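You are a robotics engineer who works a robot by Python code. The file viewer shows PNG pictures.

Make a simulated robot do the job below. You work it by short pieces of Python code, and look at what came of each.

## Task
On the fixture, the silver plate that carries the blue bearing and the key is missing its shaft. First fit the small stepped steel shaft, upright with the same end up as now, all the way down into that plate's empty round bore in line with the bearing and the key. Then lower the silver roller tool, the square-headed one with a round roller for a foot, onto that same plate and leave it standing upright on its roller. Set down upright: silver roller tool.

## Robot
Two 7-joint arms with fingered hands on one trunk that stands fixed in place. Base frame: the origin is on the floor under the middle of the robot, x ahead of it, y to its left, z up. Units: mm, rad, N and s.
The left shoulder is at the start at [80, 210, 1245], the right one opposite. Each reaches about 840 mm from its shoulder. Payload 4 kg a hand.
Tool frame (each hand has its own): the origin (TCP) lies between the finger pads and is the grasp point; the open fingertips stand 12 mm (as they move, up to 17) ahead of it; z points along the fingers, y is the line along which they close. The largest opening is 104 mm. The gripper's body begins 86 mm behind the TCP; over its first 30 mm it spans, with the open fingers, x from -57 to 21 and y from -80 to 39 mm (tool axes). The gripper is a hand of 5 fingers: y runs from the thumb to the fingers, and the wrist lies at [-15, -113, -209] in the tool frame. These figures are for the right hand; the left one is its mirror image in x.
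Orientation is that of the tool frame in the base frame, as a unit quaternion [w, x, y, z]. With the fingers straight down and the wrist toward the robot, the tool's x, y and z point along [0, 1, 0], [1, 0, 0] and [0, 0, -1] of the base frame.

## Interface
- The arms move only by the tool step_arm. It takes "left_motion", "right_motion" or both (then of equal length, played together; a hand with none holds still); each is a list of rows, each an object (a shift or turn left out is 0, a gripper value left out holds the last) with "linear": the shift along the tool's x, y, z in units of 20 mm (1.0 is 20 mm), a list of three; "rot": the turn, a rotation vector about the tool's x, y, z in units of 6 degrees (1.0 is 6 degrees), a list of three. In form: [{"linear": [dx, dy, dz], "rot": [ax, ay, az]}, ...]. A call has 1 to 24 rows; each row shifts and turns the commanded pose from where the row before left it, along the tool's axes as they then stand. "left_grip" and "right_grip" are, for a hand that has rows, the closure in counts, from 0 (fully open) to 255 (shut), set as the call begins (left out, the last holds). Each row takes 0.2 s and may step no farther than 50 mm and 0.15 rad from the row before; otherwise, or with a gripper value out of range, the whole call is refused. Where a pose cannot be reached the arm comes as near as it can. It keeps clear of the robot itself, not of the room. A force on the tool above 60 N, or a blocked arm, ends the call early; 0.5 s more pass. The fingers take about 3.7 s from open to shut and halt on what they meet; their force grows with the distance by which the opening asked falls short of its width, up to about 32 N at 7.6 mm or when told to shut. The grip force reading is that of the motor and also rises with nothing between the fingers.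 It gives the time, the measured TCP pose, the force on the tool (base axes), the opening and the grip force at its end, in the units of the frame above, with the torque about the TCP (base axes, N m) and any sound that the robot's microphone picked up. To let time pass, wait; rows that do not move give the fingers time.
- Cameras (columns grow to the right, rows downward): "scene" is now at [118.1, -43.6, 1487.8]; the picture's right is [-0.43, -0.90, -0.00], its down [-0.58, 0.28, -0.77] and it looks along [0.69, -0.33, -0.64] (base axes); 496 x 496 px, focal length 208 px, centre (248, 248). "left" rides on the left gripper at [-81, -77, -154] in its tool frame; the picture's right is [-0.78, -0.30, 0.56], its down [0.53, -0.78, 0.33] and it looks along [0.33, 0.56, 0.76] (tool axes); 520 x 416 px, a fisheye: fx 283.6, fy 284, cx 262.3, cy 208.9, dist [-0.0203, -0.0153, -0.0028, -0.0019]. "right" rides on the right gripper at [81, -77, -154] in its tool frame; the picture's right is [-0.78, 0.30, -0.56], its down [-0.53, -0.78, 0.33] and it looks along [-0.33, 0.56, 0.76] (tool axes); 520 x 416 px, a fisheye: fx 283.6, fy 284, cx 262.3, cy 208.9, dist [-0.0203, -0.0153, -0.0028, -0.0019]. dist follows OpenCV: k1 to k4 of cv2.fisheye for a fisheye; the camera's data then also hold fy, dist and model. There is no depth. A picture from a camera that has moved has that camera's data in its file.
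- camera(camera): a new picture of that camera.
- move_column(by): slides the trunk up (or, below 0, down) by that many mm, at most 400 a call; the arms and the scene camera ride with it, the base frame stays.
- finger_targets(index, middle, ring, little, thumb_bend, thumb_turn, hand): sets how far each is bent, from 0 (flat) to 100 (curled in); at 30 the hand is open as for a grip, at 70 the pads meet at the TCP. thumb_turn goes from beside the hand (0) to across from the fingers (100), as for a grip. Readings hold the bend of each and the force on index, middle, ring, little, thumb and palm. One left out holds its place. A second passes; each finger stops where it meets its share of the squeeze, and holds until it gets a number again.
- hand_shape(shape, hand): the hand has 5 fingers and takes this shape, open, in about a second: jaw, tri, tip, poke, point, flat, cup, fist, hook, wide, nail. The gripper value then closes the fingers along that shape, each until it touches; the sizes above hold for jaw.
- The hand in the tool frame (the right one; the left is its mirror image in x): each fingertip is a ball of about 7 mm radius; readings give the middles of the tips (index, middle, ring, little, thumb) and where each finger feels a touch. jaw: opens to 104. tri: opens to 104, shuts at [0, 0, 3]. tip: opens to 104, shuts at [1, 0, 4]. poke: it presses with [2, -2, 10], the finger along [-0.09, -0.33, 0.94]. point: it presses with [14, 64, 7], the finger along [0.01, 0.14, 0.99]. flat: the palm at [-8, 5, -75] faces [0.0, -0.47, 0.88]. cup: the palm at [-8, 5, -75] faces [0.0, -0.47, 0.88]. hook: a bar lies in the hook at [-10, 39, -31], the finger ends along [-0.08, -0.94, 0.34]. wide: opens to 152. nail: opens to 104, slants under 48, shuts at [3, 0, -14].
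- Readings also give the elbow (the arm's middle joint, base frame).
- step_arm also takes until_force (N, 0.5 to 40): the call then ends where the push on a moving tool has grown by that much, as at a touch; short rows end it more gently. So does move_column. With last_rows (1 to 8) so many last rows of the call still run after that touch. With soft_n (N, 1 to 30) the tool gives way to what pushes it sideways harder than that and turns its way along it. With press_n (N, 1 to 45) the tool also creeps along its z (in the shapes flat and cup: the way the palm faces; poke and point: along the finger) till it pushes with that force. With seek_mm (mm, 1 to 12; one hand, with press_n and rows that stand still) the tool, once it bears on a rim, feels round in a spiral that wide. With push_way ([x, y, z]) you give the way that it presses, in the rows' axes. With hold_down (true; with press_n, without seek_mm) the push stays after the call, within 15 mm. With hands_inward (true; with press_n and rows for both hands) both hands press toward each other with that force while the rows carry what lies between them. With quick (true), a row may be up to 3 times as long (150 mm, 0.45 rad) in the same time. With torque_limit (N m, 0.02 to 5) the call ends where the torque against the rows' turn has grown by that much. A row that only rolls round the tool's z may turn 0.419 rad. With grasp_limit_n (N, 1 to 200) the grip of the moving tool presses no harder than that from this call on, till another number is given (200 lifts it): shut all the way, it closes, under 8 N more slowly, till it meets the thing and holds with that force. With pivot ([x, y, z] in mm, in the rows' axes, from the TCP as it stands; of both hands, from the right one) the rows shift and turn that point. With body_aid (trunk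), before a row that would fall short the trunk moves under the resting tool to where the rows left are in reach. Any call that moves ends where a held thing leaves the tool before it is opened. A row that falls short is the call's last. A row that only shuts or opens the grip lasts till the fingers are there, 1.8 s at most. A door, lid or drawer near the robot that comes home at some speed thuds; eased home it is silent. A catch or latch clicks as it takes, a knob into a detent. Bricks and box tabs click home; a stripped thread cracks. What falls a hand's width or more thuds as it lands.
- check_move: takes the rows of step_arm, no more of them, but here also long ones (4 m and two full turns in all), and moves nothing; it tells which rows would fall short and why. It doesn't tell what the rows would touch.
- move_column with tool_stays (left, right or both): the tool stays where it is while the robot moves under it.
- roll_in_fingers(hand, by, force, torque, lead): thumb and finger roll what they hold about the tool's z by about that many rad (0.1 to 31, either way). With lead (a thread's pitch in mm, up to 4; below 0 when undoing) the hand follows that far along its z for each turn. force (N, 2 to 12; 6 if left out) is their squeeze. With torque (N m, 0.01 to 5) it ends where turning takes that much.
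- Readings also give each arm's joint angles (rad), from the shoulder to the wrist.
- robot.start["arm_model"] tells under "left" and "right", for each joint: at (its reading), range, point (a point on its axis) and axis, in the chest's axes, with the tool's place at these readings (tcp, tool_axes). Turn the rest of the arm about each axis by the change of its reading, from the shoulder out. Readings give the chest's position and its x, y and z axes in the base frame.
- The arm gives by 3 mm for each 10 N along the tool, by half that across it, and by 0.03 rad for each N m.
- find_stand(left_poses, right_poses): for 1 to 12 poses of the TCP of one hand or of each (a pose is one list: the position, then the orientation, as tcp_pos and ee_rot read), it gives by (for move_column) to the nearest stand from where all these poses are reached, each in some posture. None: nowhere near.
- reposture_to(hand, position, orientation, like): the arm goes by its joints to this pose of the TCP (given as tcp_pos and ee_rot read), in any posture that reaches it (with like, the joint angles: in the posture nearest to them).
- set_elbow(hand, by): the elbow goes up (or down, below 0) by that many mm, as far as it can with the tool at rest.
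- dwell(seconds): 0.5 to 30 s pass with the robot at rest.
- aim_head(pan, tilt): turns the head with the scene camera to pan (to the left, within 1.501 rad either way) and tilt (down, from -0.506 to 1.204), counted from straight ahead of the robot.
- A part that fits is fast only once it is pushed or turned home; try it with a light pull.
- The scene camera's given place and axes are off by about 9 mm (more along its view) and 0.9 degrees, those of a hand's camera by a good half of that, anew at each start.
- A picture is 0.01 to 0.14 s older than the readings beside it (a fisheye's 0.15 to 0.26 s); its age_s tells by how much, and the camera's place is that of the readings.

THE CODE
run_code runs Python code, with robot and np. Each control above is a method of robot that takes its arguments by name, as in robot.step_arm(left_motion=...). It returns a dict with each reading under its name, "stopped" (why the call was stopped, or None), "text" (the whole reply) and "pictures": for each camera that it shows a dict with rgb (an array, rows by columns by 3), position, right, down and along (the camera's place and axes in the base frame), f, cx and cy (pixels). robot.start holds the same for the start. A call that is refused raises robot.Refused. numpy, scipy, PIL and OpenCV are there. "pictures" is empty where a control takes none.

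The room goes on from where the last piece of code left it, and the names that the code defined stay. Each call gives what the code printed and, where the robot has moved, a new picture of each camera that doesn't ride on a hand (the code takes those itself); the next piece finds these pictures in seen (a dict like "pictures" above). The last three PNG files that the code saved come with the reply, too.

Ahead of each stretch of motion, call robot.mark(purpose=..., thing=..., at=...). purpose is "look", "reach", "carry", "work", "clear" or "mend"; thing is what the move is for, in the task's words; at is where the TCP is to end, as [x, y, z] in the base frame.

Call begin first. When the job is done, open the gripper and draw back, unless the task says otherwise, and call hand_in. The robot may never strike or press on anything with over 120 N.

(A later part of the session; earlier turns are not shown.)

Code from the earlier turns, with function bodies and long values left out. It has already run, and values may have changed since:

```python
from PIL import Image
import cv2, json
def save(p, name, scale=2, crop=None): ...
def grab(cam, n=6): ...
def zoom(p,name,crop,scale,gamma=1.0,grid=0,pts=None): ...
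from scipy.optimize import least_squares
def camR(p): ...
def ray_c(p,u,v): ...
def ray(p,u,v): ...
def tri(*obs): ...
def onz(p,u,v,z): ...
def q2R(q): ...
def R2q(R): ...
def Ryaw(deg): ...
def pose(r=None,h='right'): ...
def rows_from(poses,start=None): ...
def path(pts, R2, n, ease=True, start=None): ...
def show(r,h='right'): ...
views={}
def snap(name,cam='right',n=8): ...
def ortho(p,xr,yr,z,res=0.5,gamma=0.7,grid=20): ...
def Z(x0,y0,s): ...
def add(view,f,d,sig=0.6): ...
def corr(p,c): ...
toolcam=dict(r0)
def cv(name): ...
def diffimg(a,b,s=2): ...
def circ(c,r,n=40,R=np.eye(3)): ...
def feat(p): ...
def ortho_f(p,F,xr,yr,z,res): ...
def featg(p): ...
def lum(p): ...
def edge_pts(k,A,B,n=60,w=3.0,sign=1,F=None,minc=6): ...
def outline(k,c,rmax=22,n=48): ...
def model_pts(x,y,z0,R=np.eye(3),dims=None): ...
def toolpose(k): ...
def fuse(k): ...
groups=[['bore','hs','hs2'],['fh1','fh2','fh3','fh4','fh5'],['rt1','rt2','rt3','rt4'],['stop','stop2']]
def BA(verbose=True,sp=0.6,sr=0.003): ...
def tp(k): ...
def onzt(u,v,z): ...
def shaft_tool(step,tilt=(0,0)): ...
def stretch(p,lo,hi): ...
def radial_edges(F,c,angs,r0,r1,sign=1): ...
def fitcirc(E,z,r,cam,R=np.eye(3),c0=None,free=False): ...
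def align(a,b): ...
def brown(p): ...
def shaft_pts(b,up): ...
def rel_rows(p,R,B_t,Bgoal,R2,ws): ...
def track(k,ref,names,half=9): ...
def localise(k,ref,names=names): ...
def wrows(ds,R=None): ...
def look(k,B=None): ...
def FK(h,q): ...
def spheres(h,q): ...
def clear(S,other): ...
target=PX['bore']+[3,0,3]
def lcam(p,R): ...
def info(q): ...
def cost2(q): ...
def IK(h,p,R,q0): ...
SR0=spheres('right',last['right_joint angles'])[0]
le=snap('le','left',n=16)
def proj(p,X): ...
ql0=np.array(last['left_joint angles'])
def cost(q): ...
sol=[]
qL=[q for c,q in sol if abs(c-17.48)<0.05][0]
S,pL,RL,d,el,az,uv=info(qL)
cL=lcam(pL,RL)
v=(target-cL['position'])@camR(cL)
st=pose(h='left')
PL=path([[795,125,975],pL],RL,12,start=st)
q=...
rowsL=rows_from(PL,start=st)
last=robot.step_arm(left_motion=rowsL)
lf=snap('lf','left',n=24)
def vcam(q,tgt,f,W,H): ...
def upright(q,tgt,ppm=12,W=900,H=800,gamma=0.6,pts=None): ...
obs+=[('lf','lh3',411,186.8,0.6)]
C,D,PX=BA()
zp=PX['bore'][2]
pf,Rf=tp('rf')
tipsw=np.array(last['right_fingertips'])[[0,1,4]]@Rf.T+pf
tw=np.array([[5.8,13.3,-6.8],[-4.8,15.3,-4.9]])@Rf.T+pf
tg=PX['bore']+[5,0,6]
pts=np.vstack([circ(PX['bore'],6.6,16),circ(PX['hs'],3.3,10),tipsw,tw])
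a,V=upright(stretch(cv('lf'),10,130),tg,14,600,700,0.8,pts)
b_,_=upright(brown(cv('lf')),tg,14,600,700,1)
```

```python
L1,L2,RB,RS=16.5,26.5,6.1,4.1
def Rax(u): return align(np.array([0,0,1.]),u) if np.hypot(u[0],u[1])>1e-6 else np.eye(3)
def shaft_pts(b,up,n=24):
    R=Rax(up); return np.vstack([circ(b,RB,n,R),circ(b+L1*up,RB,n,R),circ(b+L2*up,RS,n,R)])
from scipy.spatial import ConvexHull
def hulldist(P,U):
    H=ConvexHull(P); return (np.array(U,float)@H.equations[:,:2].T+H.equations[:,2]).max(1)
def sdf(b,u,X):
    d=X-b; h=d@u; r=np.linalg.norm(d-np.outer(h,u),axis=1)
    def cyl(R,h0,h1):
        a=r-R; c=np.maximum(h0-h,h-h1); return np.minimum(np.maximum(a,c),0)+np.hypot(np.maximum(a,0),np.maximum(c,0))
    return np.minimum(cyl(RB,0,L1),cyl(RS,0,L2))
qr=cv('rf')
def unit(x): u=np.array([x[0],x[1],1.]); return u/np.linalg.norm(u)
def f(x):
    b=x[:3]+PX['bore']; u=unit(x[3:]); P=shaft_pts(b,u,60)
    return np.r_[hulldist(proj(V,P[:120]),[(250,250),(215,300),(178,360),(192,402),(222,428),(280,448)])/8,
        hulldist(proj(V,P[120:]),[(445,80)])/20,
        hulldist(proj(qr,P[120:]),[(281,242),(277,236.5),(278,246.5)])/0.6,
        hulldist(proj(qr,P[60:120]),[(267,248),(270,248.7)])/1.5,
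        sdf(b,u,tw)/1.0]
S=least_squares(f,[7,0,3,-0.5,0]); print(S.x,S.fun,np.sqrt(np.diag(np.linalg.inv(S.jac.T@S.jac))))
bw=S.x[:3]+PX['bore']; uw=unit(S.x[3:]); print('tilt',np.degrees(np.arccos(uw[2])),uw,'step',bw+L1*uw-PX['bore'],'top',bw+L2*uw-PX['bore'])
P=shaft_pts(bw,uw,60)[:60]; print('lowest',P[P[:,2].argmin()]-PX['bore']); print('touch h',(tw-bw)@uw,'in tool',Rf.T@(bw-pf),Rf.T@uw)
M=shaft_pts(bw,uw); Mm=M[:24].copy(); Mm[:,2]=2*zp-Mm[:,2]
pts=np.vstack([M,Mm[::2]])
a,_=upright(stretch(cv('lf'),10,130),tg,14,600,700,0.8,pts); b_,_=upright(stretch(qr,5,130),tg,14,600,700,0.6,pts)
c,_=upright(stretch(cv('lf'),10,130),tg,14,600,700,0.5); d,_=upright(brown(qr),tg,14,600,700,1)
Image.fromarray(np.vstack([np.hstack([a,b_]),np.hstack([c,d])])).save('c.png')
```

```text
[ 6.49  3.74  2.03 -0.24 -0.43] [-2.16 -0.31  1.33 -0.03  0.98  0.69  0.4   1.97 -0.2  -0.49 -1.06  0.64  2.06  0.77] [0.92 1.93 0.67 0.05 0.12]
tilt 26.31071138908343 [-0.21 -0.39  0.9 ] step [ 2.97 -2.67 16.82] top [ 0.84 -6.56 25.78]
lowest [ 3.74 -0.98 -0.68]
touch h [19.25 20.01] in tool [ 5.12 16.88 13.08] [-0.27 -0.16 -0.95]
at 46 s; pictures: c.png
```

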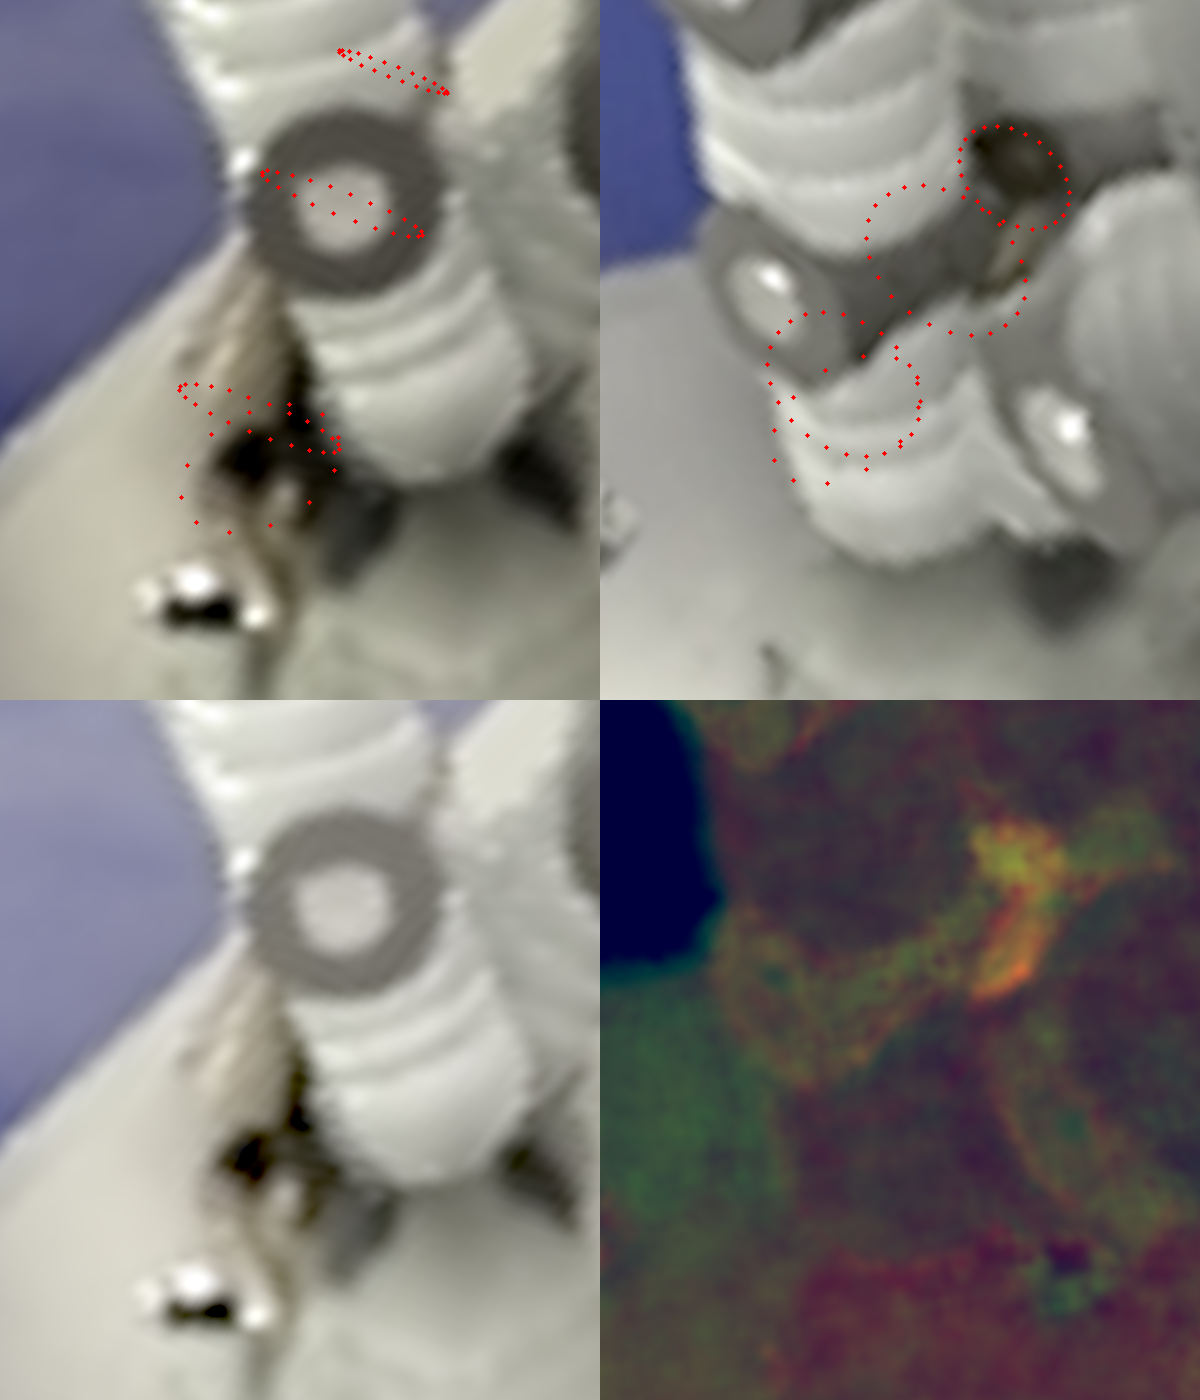

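```python
robot.mark(purpose='mend',thing='small stepped steel shaft',at=(pf+[0,0,2.5]).round(1).tolist())
last=robot.step_arm(right_motion=wrows([[0,0.2,1.2],[0,0.2,1.2],[0,0,0],[0,0,0],[0,0,0]])); show(last)
lnames=['hs','lh2','lb','c2','lh3']
def localiseL(k):
    D[k]=D['lf'].copy(); t=track(k,'lf',lnames,half=11); X=np.array([PX[n] for n in t]); U=np.array([t[n][:2] for n in t]); q=corr(views[k],C[1])
    S=least_squares(lambda d:np.r_[((proj(corr(q,d),X)-U)/0.3).ravel(),(d-D['lf'])/np.array([.8]*3+[.004]*3)],D['lf'],x_scale=[1,1,1,.003,.003,.003],loss='soft_l1'); D[k]=S.x
def look2(s,b_t=None,u_t=None,tg=None,ppm=12):
    tg=PX['bore']+[2,0,8] if tg is None else tg
    snap('r'+s,n=16); fuse('r'+s); localise('r'+s,'r9'); snap('l'+s,'left',n=20); localiseL('l'+s)
    p,R=tp('r'+s); print('tool',p,p-PX['bore'])
    tipsw=np.array(last['right_fingertips'])[[0,1,4]]@R.T+p; print('tips',tipsw-PX['bore'])
    T=[t for t in last.get('right_touch',[]) if t is not None]
    if T: print('touch',np.array(T)@R.T+p-PX['bore'])
    pts=np.vstack([circ(PX['bore'],6.6,16),circ(PX['hs'],3.3,10)])
    if b_t is not None: pts=np.vstack([pts,shaft_pts(p+R@b_t,R@u_t)])
    a,VL=upright(stretch(cv('l'+s),10,130),tg,ppm,600,620,0.7,pts); b_,VR=upright(stretch(cv('r'+s),5,130),tg,ppm,600,620,0.6,pts)
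    c,_=upright(brown(cv('l'+s)),tg,ppm,600,620,1); d,_=upright(brown(cv('r'+s)),tg,ppm,600,620,1)
    Image.fromarray(np.vstack([np.hstack([a,b_]),np.hstack([c,d])])).save('c.png')
    return p,R,VL,VR
b_t=Rf.T@(bw-pf); u_t=Rf.T@uw
pg,Rg,VL,VR=look2('g',b_t,u_t)
```

```text
stopped None t 47.0
  right_tcp_pos [711.3, -158.8, 903.3]
  right_ee_rot [0.014, 0.63, 0.773, 0.073]
  right_ft_force [-0.5, 1.0, 1.0]
  right_mean force [-0.33, 0.87, 2.08]
  right_wrist_torque [0.04, -0.07, 0.02]
  right_grip_width 0.1
  right_grasp_force 16.2
  right_shape tri
  right_bend [70.0, 72.0, 100.0, 100.0, 72.0, 100.0]
  right_finger forces [1.7, 4.8, 0.0, 0.0, 0.0, 0.0]
  right_fingertips [[9.2, 3.7, 3.8], [-11.3, 2.5, 1.4], [-25.1, -5.4, -65.2], [-36.9, -4.5, -70.2], [-0.3, 1.8, 0.8]]
  right_touch [[6.1, 13.0, -6.5], [-5.2, 15.0, -5.4], None, None, None]
  right_joint angles [0.386, 0.963, -0.904, 0.925, 0.688, -0.85, 0.119]
  right_elbow [297.1, -315.2, 1062.3]
  right joints allow a turn about the tool's z of [1.571, -0.873]
  chest position [4.8, 0.5, 1244.1]
localise {'hs2': [0.66, -0.5, 0.25], 'hr1': [0.63, 0.0, 0.25], 'lh1': [0.85, -0.5, 0.5], 'lh2': [0.76, -0.5, -0.5], 'fh1': [0.89, 0.0, 0.0], 'fh3': [0.72, -0.25, 0.25]} [0.31 0.2  0.1 ] [0.07 0.04 0.08] 0.9247197415743955
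tool [ 712.59 -159.09  903.35] [-11.76  -6.32  12.4 ]
tips [[ -9.63   3.75   9.76]
 [ -6.82 -16.72  10.57]
 [ -9.86  -6.18  11.82]]
touch [[-1.16  1.59 20.97]
 [ 3.26 -8.94 19.38]]
at 47 s; pictures: scene, c.png
```

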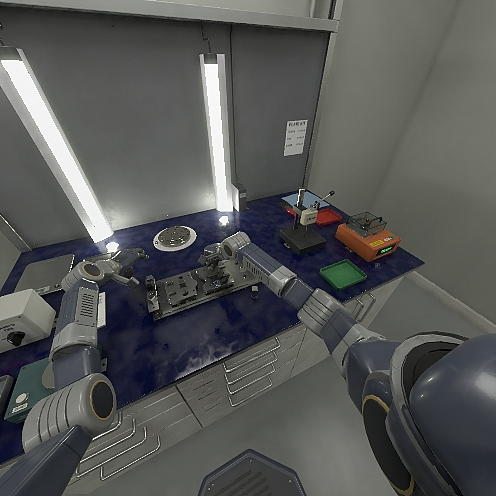

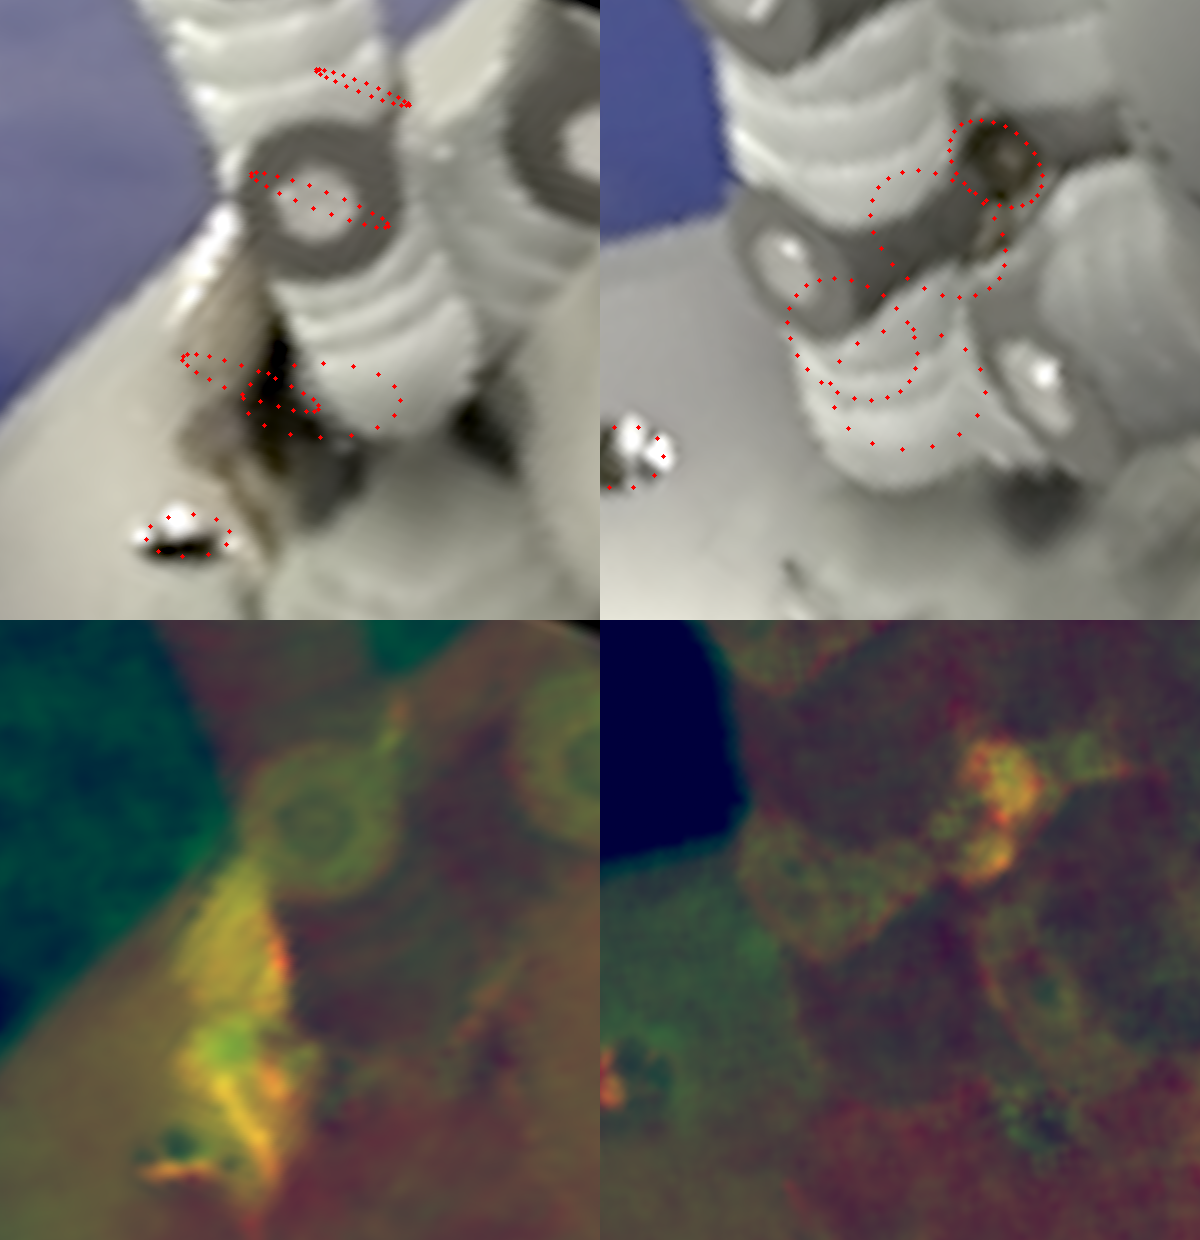

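```python
last=robot.step_arm(right_motion=wrows([[0.3,0.3,1.0],[0.3,0.3,1.0],[0,0,0],[0,0,0],[0,0,0]])); show(last)
ph,Rh,VL,VR=look2('h',b_t,u_t)
```

```text
stopped None t 48.1
  right_tcp_pos [714.5, -158.7, 906.5]
  right_ee_rot [0.014, 0.63, 0.773, 0.072]
  right_ft_force [0.5, 0.0, 0.0]
  right_mean force [-0.08, -0.09, -0.12]
  right_wrist_torque [0.03, 0.01, -0.02]
  right_grip_width 0.1
  right_grasp_force 16.0
  right_shape tri
  right_bend [70.0, 72.0, 100.0, 100.0, 72.0, 100.0]
  right_finger forces [0.7, 4.8, 0.0, 0.1, 0.0, 0.0]
  right_fingertips [[8.8, 4.8, 3.8], [-11.3, 2.5, 1.4], [-25.1, -5.4, -65.2], [-36.9, -4.5, -70.2], [-0.3, 1.8, 0.8]]
  right_touch [[5.7, 13.9, -6.6], [-6.2, 15.4, -5.5], None, None, None]
  right_joint angles [0.38, 0.97, -0.902, 0.92, 0.688, -0.853, 0.122]
  right_elbow [296.6, -312.2, 1062.9]
  right joints allow a turn about the tool's z of [1.396, -0.873]
  chest position [5.2, 0.3, 1244.1]
localise {'hs2': [0.68, 0.0, 0.75], 'hr1': [0.72, 0.25, 0.0], 'lh1': [0.85, -0.25, 1.0], 'lh2': [0.74, 0.0, 0.25], 'fh1': [0.82, 0.25, -1.0]} [0.43 1.11 0.54] [ 0.14 -0.05  0.12] 0.8536955598364114
tool [ 714.53 -158.97  904.55] [-9.81 -6.2  13.59]
tips [[ -6.55   3.69  11.07]
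 [ -4.87 -16.6   11.76]
 [ -7.91  -6.07  13.02]]
touch [[ 1.75  1.49 22.33]
 [ 5.81 -9.72 20.63]]
at 48 s; pictures: scene, c.png
```

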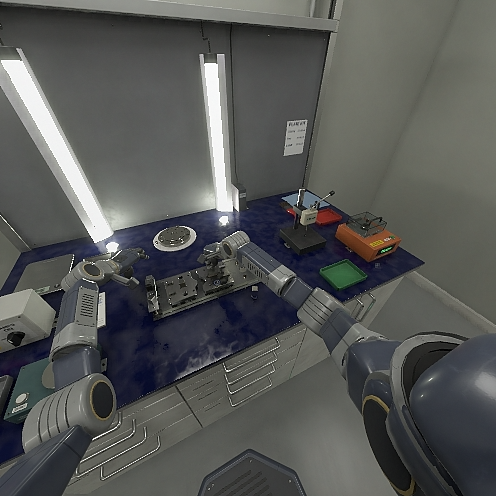

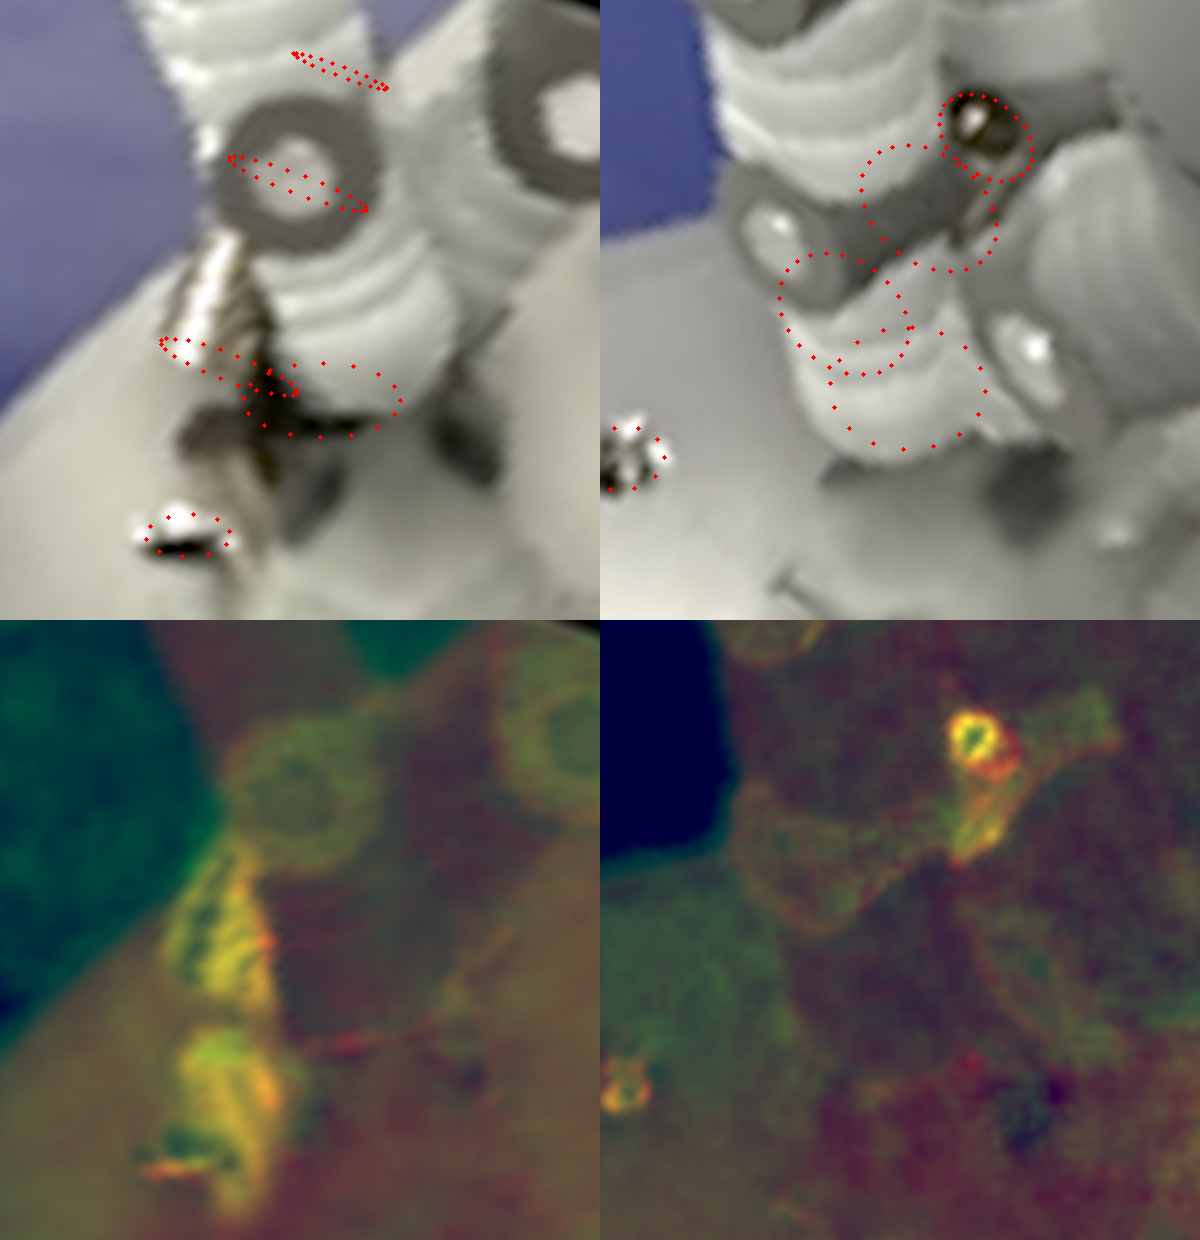

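```python
def gridv(a,step=50):
    for x in range(step,a.shape[1],step): cv2.line(a,(x,0),(x,6),(255,255,0),1); cv2.putText(a,str(x),(x-12,18),0,0.35,(255,255,0),1)
    for y in range(step,a.shape[0],step): cv2.line(a,(0,y),(6,y),(255,255,0),1); cv2.putText(a,str(y),(8,y+4),0,0.35,(255,255,0),1)
    return a
tg=PX['bore']+[7,0,2]
a,V=upright(stretch(cv('lh'),5,140),tg,22,600,900,0.6); b_,_=upright(brown(cv('lh')),tg,22,600,900,1)
Image.fromarray(np.hstack([gridv(a),b_])).save('c.png')
a=zoom(stretch(views['rh'],5,120),'a.png',(255,226,290,256),17,0.6,5); b_=zoom(brown(views['rh']),'a.png',(255,226,290,256),17,1,5)
Image.fromarray(np.hstack([a,b_])).save('a.png')
```

```text
at 48 s; pictures: c.png, a.png
```

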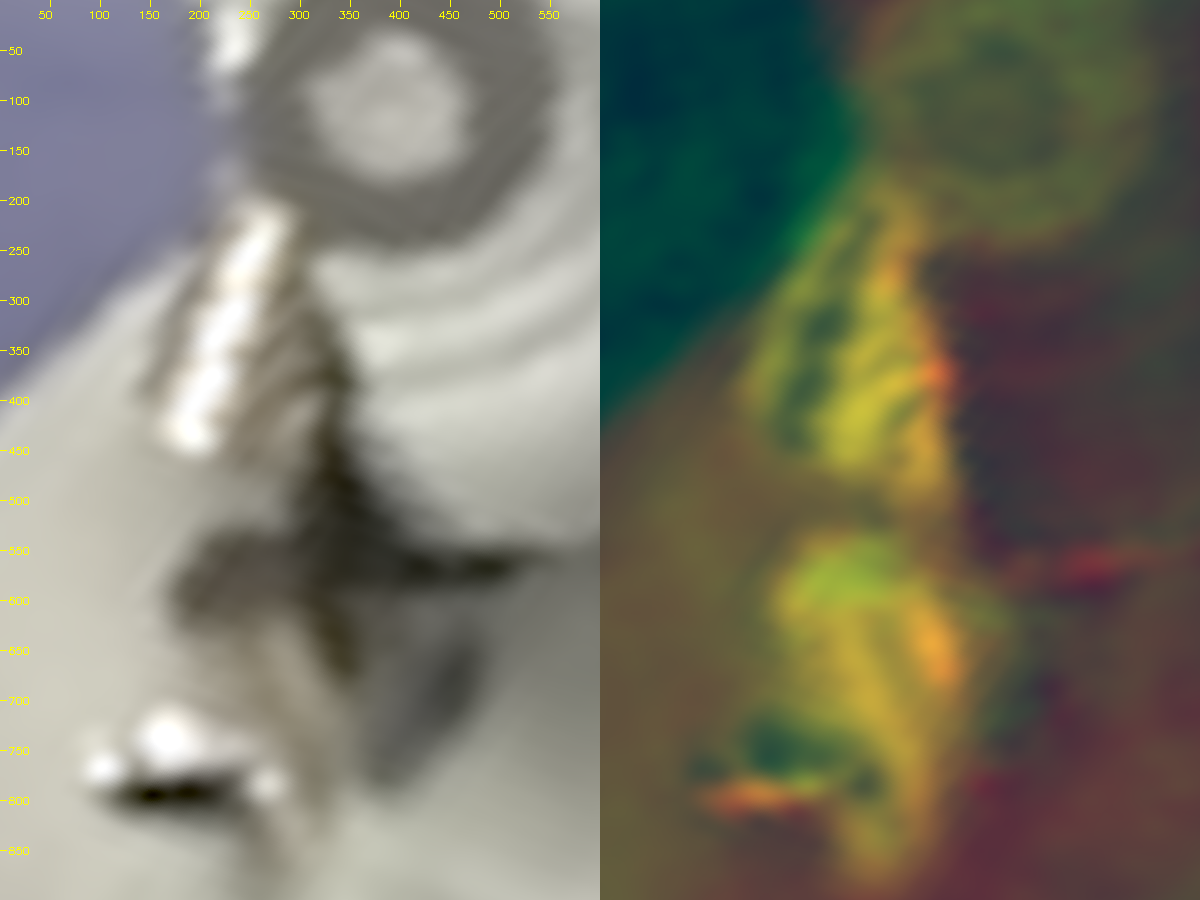

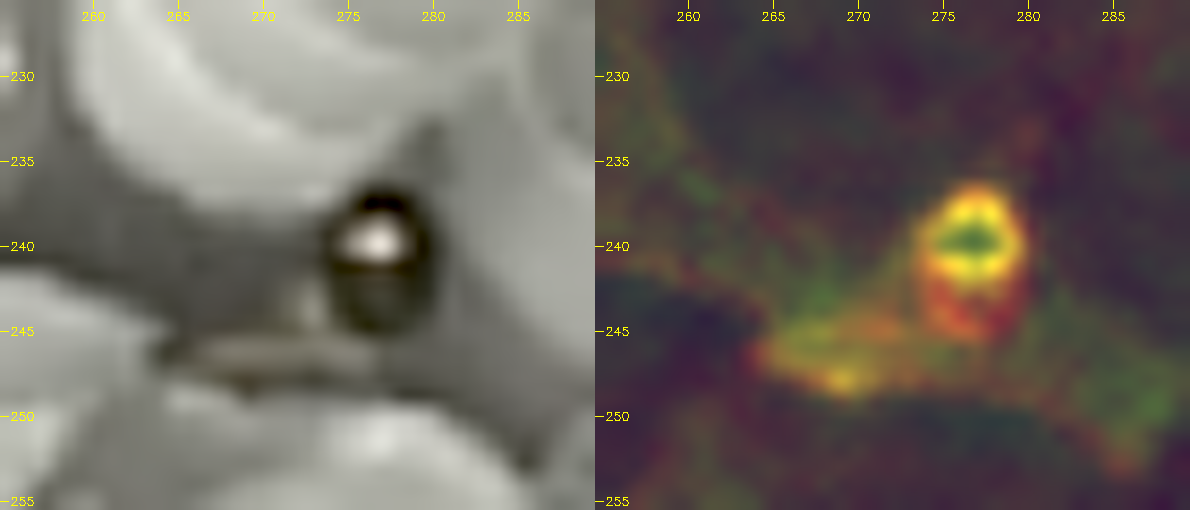

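```python
qr=cv('rh'); tw=np.array([[5.9,13.4,-6.6],[-5.3,15.2,-5.2]])@Rh.T+ph
def mirror(P): Q=np.array(P); Q[:,2]=2*zp-Q[:,2]; return Q
def f(x):
    b=x[:3]+PX['bore']; u=unit(x[3:5]); P=shaft_pts(b,u,60); top=b+x[5]*u
    a=proj(qr,[top-8*u,top]); ang=np.degrees(np.arctan2(*(a[1]-a[0])[::-1]))
    return np.r_[hulldist(proj(V,P[:120]),[(222,215),(178,305),(135,395),(160,440),(195,458),(245,475),(290,487)])/10,
        hulldist(proj(V,mirror(P[:120])),[(165,595),(185,552),(225,527),(195,680)])/12,
        hulldist(proj(V,mirror(P[:60])),[(195,632),(250,622),(300,610)])/15,
        (a[1]-[276,241])/0.7,(ang+4)/5,(x[5]-26.7)/0.7,
        sdf(b,u,tw)/1.2]
S=least_squares(f,[7,0,3,-0.3,-0.3,26.7]); print(S.x,S.fun,np.sqrt(np.diag(np.linalg.inv(S.jac.T@S.jac))))
bw=S.x[:3]+PX['bore']; uw=unit(S.x[3:5]); print('tilt',np.degrees(np.arccos(uw[2])),uw,'step',bw+L1*uw-PX['bore'],'top',bw+L2*uw-PX['bore'])
P=shaft_pts(bw,uw,60)[:60]; print('lowest',P[P[:,2].argmin()]-PX['bore']); print('touch h',(tw-bw)@uw,'in tool',Rh.T@(bw-ph),Rh.T@uw)
M=shaft_pts(bw,uw); pts=np.vstack([M,mirror(M[:48]),circ(PX['bore'],6.4,16)])
a,_=upright(stretch(cv('lh'),5,140),tg,22,600,900,0.6,pts); b_,_=upright(stretch(qr,5,130),tg+[0,0,10],22,600,900,0.6,pts)
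Image.fromarray(np.hstack([a,b_])).save('c.png')
```

```text
[ 7.69  0.96  2.91 -0.27 -0.26 27.33] [-0.59  0.44  1.48  1.47  0.82  0.06 -0.33 -1.01 -1.38 -2.06 -0.44 -0.13 -0.88 -0.71 -0.98 -0.17  0.    0.89  1.3   1.44] [0.32 0.45 0.25 0.03 0.03 0.62]
tilt 20.543986215349037 [-0.25 -0.24  0.94] step [ 3.5  -3.03 18.36] top [ 0.96 -5.45 27.73]
lowest [ 3.44 -2.85  0.77]
touch h [19.63 19.28] in tool [ 2.61 17.02 13.24] [-0.12 -0.17 -0.98]
at 48 s; pictures: c.png
```

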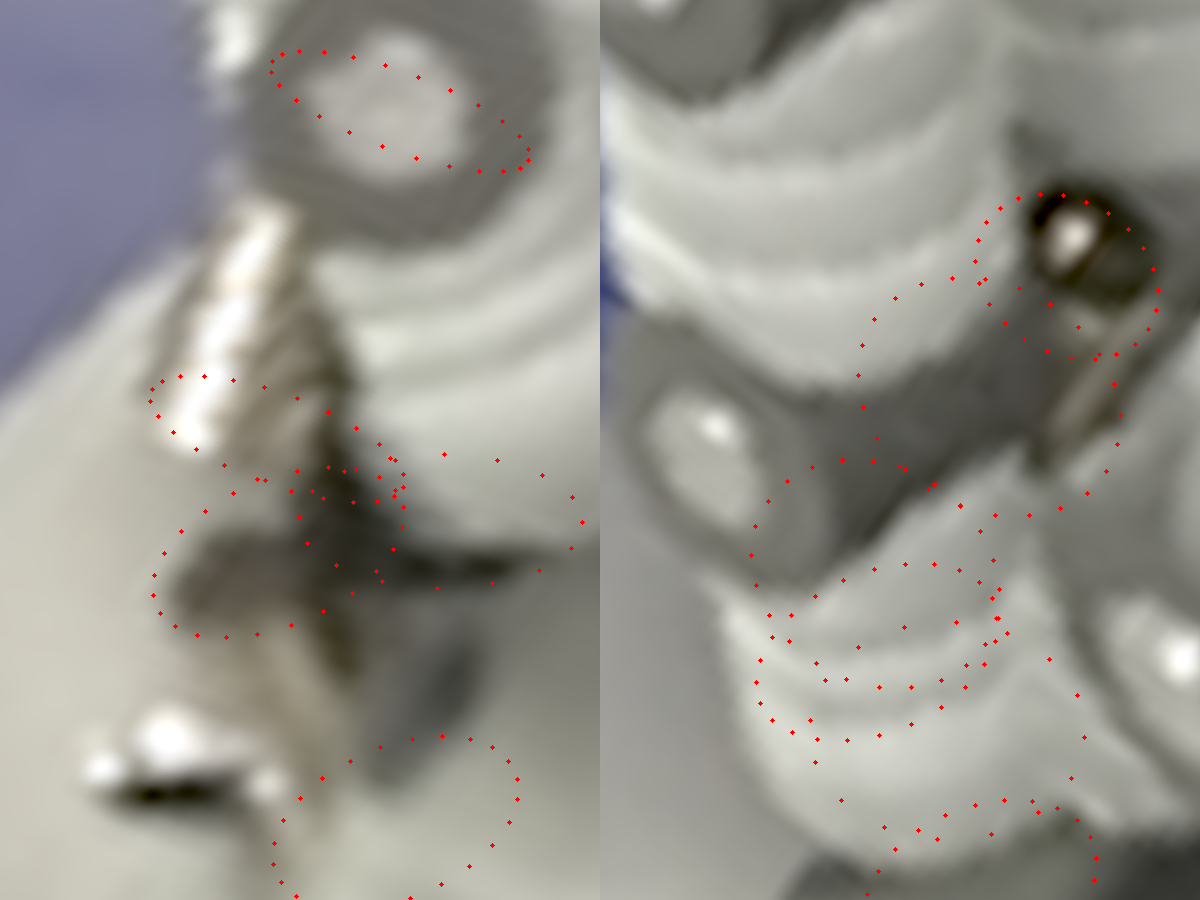

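```python
L1,L2=17.5,27.5
b_t=Rh.T@(bw-ph); u_t=Rh.T@uw
ugoal=unit([0,-np.tan(np.radians(12))]); R2=align(uw,ugoal)@Rh
rows,P=rel_rows(ph,Rh,b_t,PX['bore']+[0,2.2,6.0],R2,[(0.08,0.6),(0.25,1),(0.5,1),(0.75,1),(0.92,1),(1,1)])
print(P[-1][0],P[-1][1][:,2]); ck=robot.check_move(right_motion=rows)['text']; print(ck)
R3=align(uw,np.array([0,0,1.]))@Rh; print(IK('right',PX['bore']-R3@b_t,R3,np.array(last['right_joint angles'])))
if ck.startswith('every row'):
    robot.mark(purpose='mend',thing='small stepped steel shaft',at=P[-1][0].round(1).tolist())
    last=robot.step_arm(right_motion=rows); show(last)
    pi_,Ri,VL,VR=look2('i',b_t,u_t); print('base',pi_+Ri@b_t-PX['bore'],Ri@u_t)
```

```text
[ 710.48 -158.03  911.91] [-0.14  0.05 -0.99]
every row is in reach
right fingertips at the last pose, as now bent (base frame): [[712.0, -148.0, 909.0], [714.0, -168.0, 910.0], [720.0, -187.0, 976.0], [724.0, -198.0, 980.0], [711.0, -157.0, 913.0]]
[ 0.15  1.2  -0.94  0.58  0.69 -1.1   0.1 ]
stopped None t 49.8
  right_tcp_pos [711.1, -157.7, 912.9]
  right_ee_rot [-0.071, 0.612, 0.787, -0.025]
  right_ft_force [0.3, 0.6, -0.8]
  right_wrist_torque [0.07, -0.01, 0.03]
  right_grip_width 0.1
  right_grasp_force 15.6
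  right_shape tri
  right_bend [70.0, 72.0, 100.0, 100.0, 72.0, 100.0]
  right_finger forces [0.6, 4.8, 0.0, 0.0, 0.0, 0.0]
  right_fingertips [[8.8, 4.8, 3.8], [-11.3, 2.5, 1.4], [-25.1, -5.4, -65.2], [-36.9, -4.5, -70.2], [-0.3, 1.8, 0.8]]
  right_touch [[5.0, 13.2, -6.3], [-6.0, 15.1, -4.6], None, None, None]
  right_joint angles [0.23, 1.166, -0.853, 0.604, 0.864, -1.068, -0.033]
  right_elbow [340.8, -288.7, 1113.8]
  right joints allow a turn about the tool's z of [1.047, -0.349]
  chest position [4.2, -1.1, 1244.1]
localise {'hs': [0.89, 0.5, 1.25], 'hs2': [0.78, 0.5, 0.75], 'hr1': [0.66, 0.5, 0.25], 'lh1': [0.93, 0.25, 1.0], 'lh2': [0.98, 0.25, 1.0], 'fh1': [0.83, -0.25, 0.25], 'fh2': [0.86, -0.5, 0.5], 'fh3': [0.94, 0.25, 0.25]} [0.11 1.13 0.28] [ 0.09  0.05 -0.04] 0.9029941159092092
tool [ 710.57 -157.68  912.08] [-13.78  -4.91  21.12]
tips [[-11.82   4.99  17.5 ]
 [ -8.85 -15.14  18.5 ]
 [-12.09  -4.71  20.09]]
touch [[-1.42  2.92 26.13]
 [ 2.81 -7.16 23.31]]
base [0.08 2.52 6.14] [ 0.   -0.21  0.98]
at 50 s; pictures: scene, c.png
```

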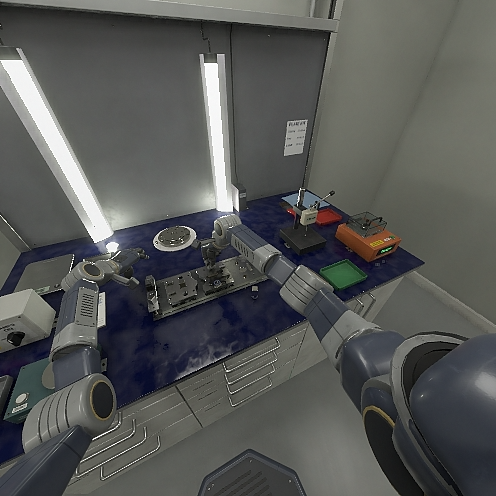

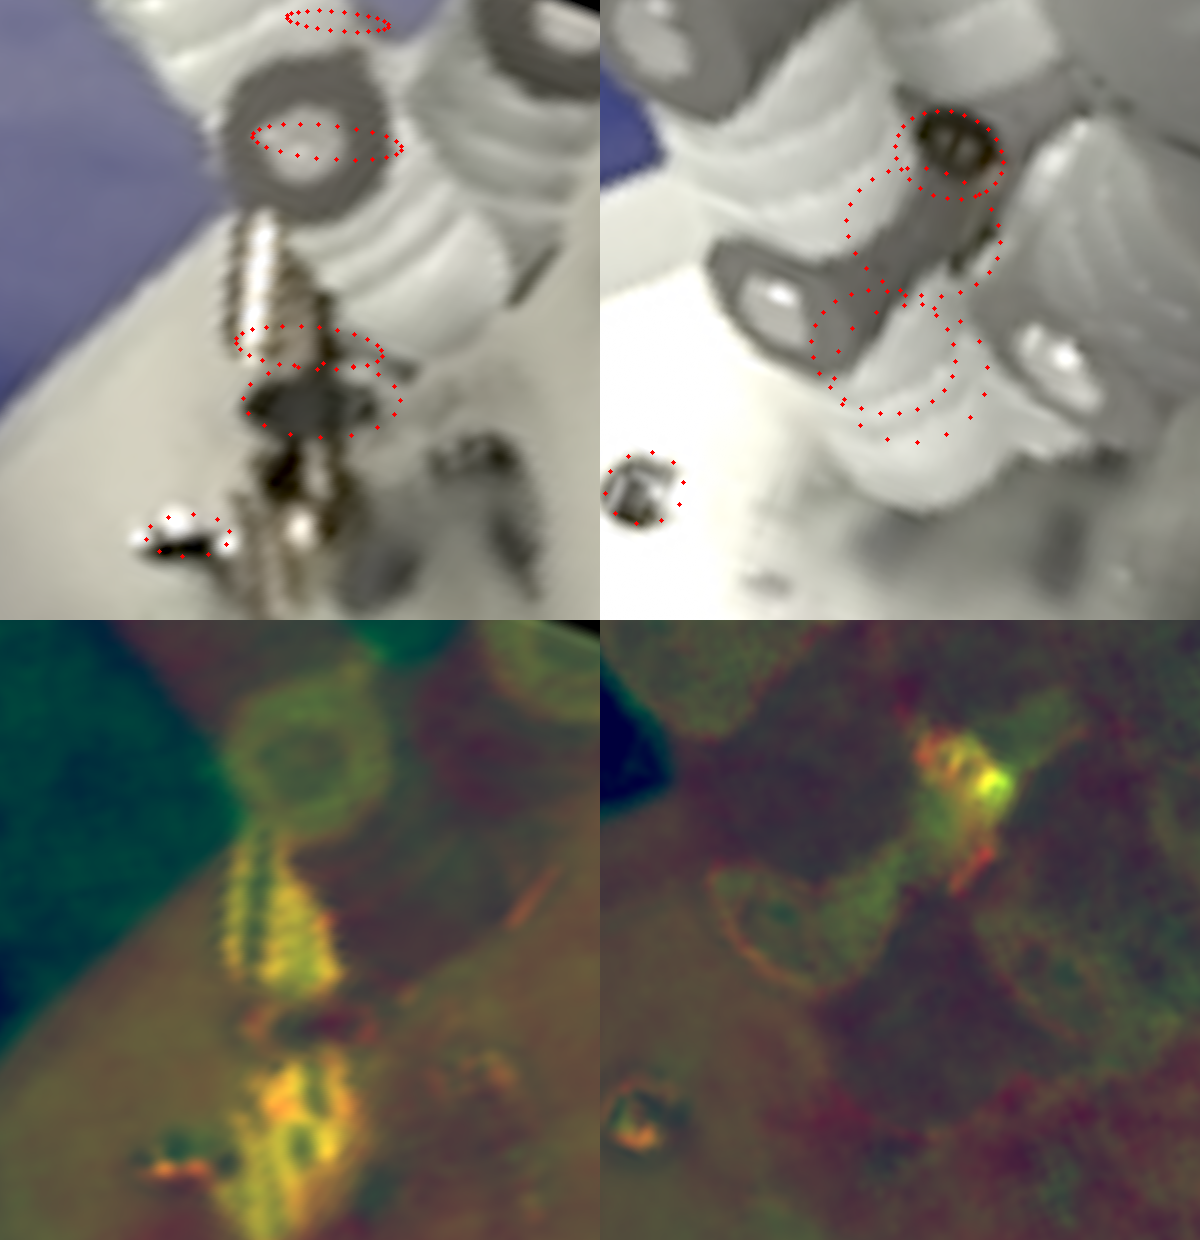

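```python
tg=PX['bore']+[0,0,0]
M=shaft_pts(pi_+Ri@b_t,Ri@u_t); pts=np.vstack([M,mirror(M[:48]),circ(PX['bore'],6.3,16)])
a,V=upright(stretch(cv('li'),5,140),tg,22,600,900,0.7); b_,_=upright(stretch(cv('li'),5,140),tg,22,600,900,0.7,pts)
Image.fromarray(np.hstack([gridv(a),b_])).save('c.png')
a=zoom(stretch(views['li'],5,140),'a.png',(432,15,472,60),15,0.7,5); b_=zoom(brown(views['li']),'a.png',(432,15,472,60),15,1,5)
Image.fromarray(np.hstack([a,b_])).save('a.png')
```

```text
at 50 s; pictures: c.png, a.png
```

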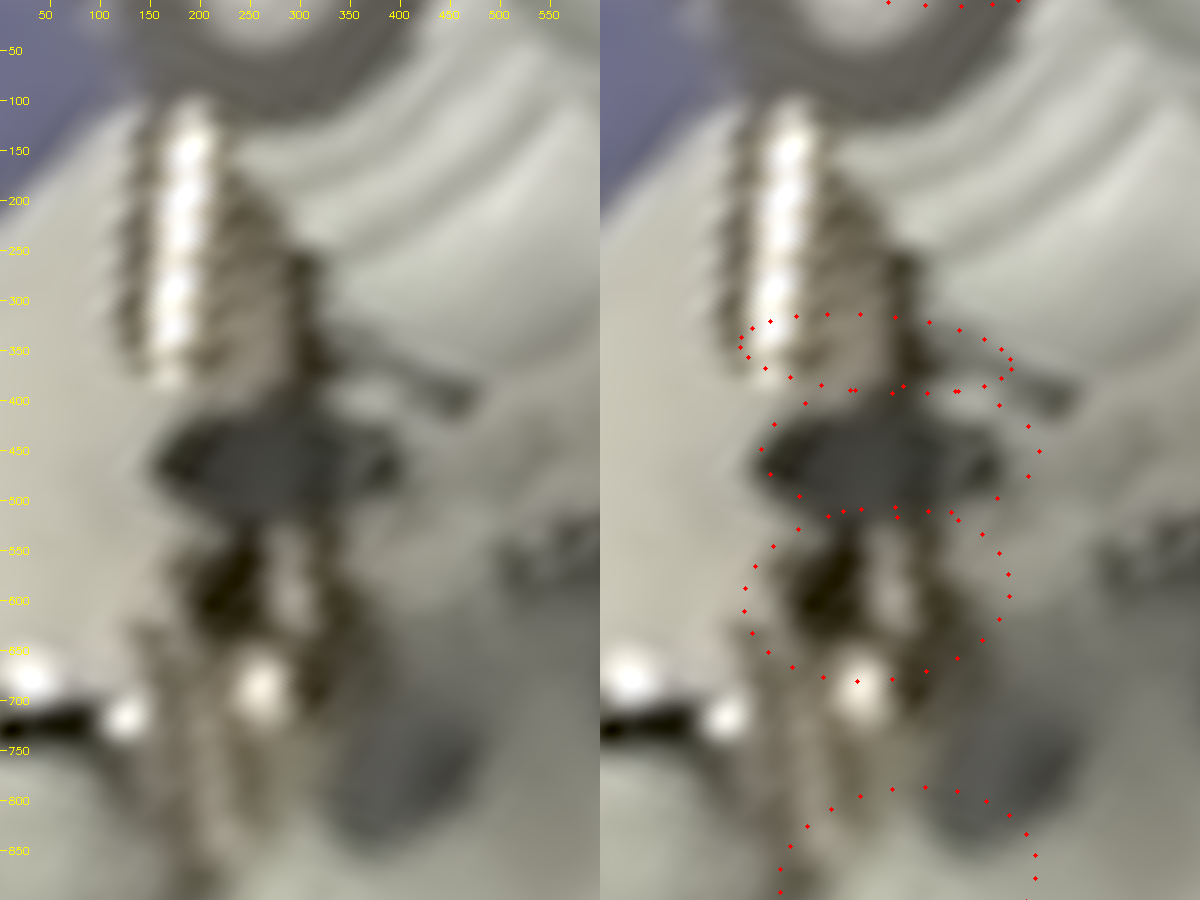

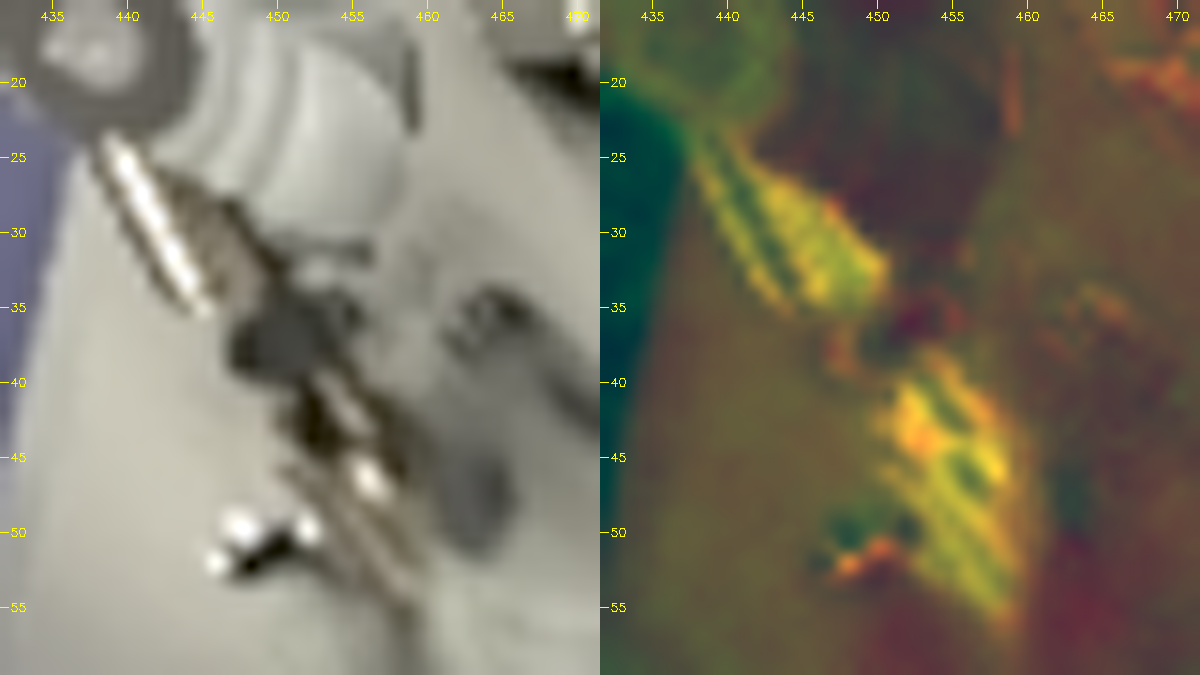

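```python
RB=5.0
def shaft_pts(b,up,n=24):
    R=Rax(up); return np.vstack([circ(b,5.0,n,R),circ(b+L1*up,6.1,n,R),circ(b+L2*up,RS,n,R)])
boreL=onz(V,278,465,zp); print(boreL,PX['bore'])
bw=boreL+[2.2,1.5,6.2]; b_t=Ri.T@(bw-pi_); print(b_t)
last=robot.step_arm(right_motion=wrows([[-1.2,-0.3,-1.5],[-1.0,-0.3,-1.8],[0,0,-1.2]]),until_force=2); show(last)
def look3(s,model=True):
    snap('r'+s,n=12); fuse('r'+s); localise('r'+s,'r9'); snap('l'+s,'left',n=20); localiseL('l'+s)
    p,R=tp('r'+s); print('tool',p,'base',p+R@b_t-boreL,R@u_t)
    tipsw=np.array(last['right_fingertips'])[[0,1,4]]@R.T+p; print('tips',tipsw-boreL)
    M=shaft_pts(p+R@b_t,R@u_t); pts=np.vstack([M,circ(boreL,5.7,16),circ(PX['hs'],3.3,10)]) if model else circ(boreL,5.7,16)
    tg=boreL+[0,0,8]
    a,V=upright(stretch(cv('l'+s),5,140),tg,18,450,900,0.7); b_,_=upright(brown(cv('l'+s)),tg,18,450,900,1,pts); c,VR=upright(stretch(cv('r'+s),5,140),tg,18,450,900,0.7,pts)
    Image.fromarray(np.hstack([gridv(a),b_,c])).save('c.png'); return p,R,V,VR
pj,Rj,V,VR=look3('j')
```

```text
[ 724.68 -151.05  890.95] [ 724.35 -152.77  890.95]
[ 2.7  19.55 12.87]
stopped None t 51.3
  right_tcp_pos [708.0, -159.1, 907.9]
  right_ee_rot [-0.071, 0.613, 0.786, -0.023]
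  right_ft_force [0.1, 0.1, 0.3]
  right_wrist_torque [-0.01, -0.02, 0.0]
  right_grip_width 0.1
  right_grasp_force 15.6
  right_shape tri
  right_bend [70.0, 72.0, 100.0, 100.0, 72.0, 100.0]
  right_finger forces [0.6, 4.8, 0.0, 0.0, 0.0, 0.0]
  right_fingertips [[8.8, 4.8, 3.8], [-11.3, 2.5, 1.4], [-25.1, -5.4, -65.2], [-36.9, -4.5, -70.2], [-0.3, 1.8, 0.8]]
  right_touch [[6.0, 12.8, -6.0], [-6.4, 15.7, -5.1], None, None, None]
  right_joint angles [0.239, 1.154, -0.855, 0.62, 0.859, -1.066, -0.031]
  right_elbow [340.7, -287.7, 1110.0]
  right joints allow a turn about the tool's z of [1.047, -0.524]
  chest position [4.2, -1.1, 1244.1]
localise {'hs': [0.85, -0.25, 0.25], 'hs2': [0.85, -0.75, -0.25], 'hr1': [0.75, -0.5, 0.0], 'lh1': [0.92, -1.0, 0.25], 'lh2': [0.97, -0.75, 0.5], 'fh1': [0.86, -1.0, 0.5], 'fh2': [0.64, -1.25, 0.0], 'fh3': [0.96, -0.75, 0.0]} [-0.21 -0.4   0.78] [-0.02  0.15 -0.03] 0.7897139459368917
tool [ 708.94 -158.11  907.67] base [0.62 1.06 1.83] [-0.   -0.21  0.98]
tips [[-13.78   2.84  13.09]
 [-10.8  -17.29  14.12]
 [-14.05  -6.86  15.68]]
at 51 s; pictures: scene, c.png
```

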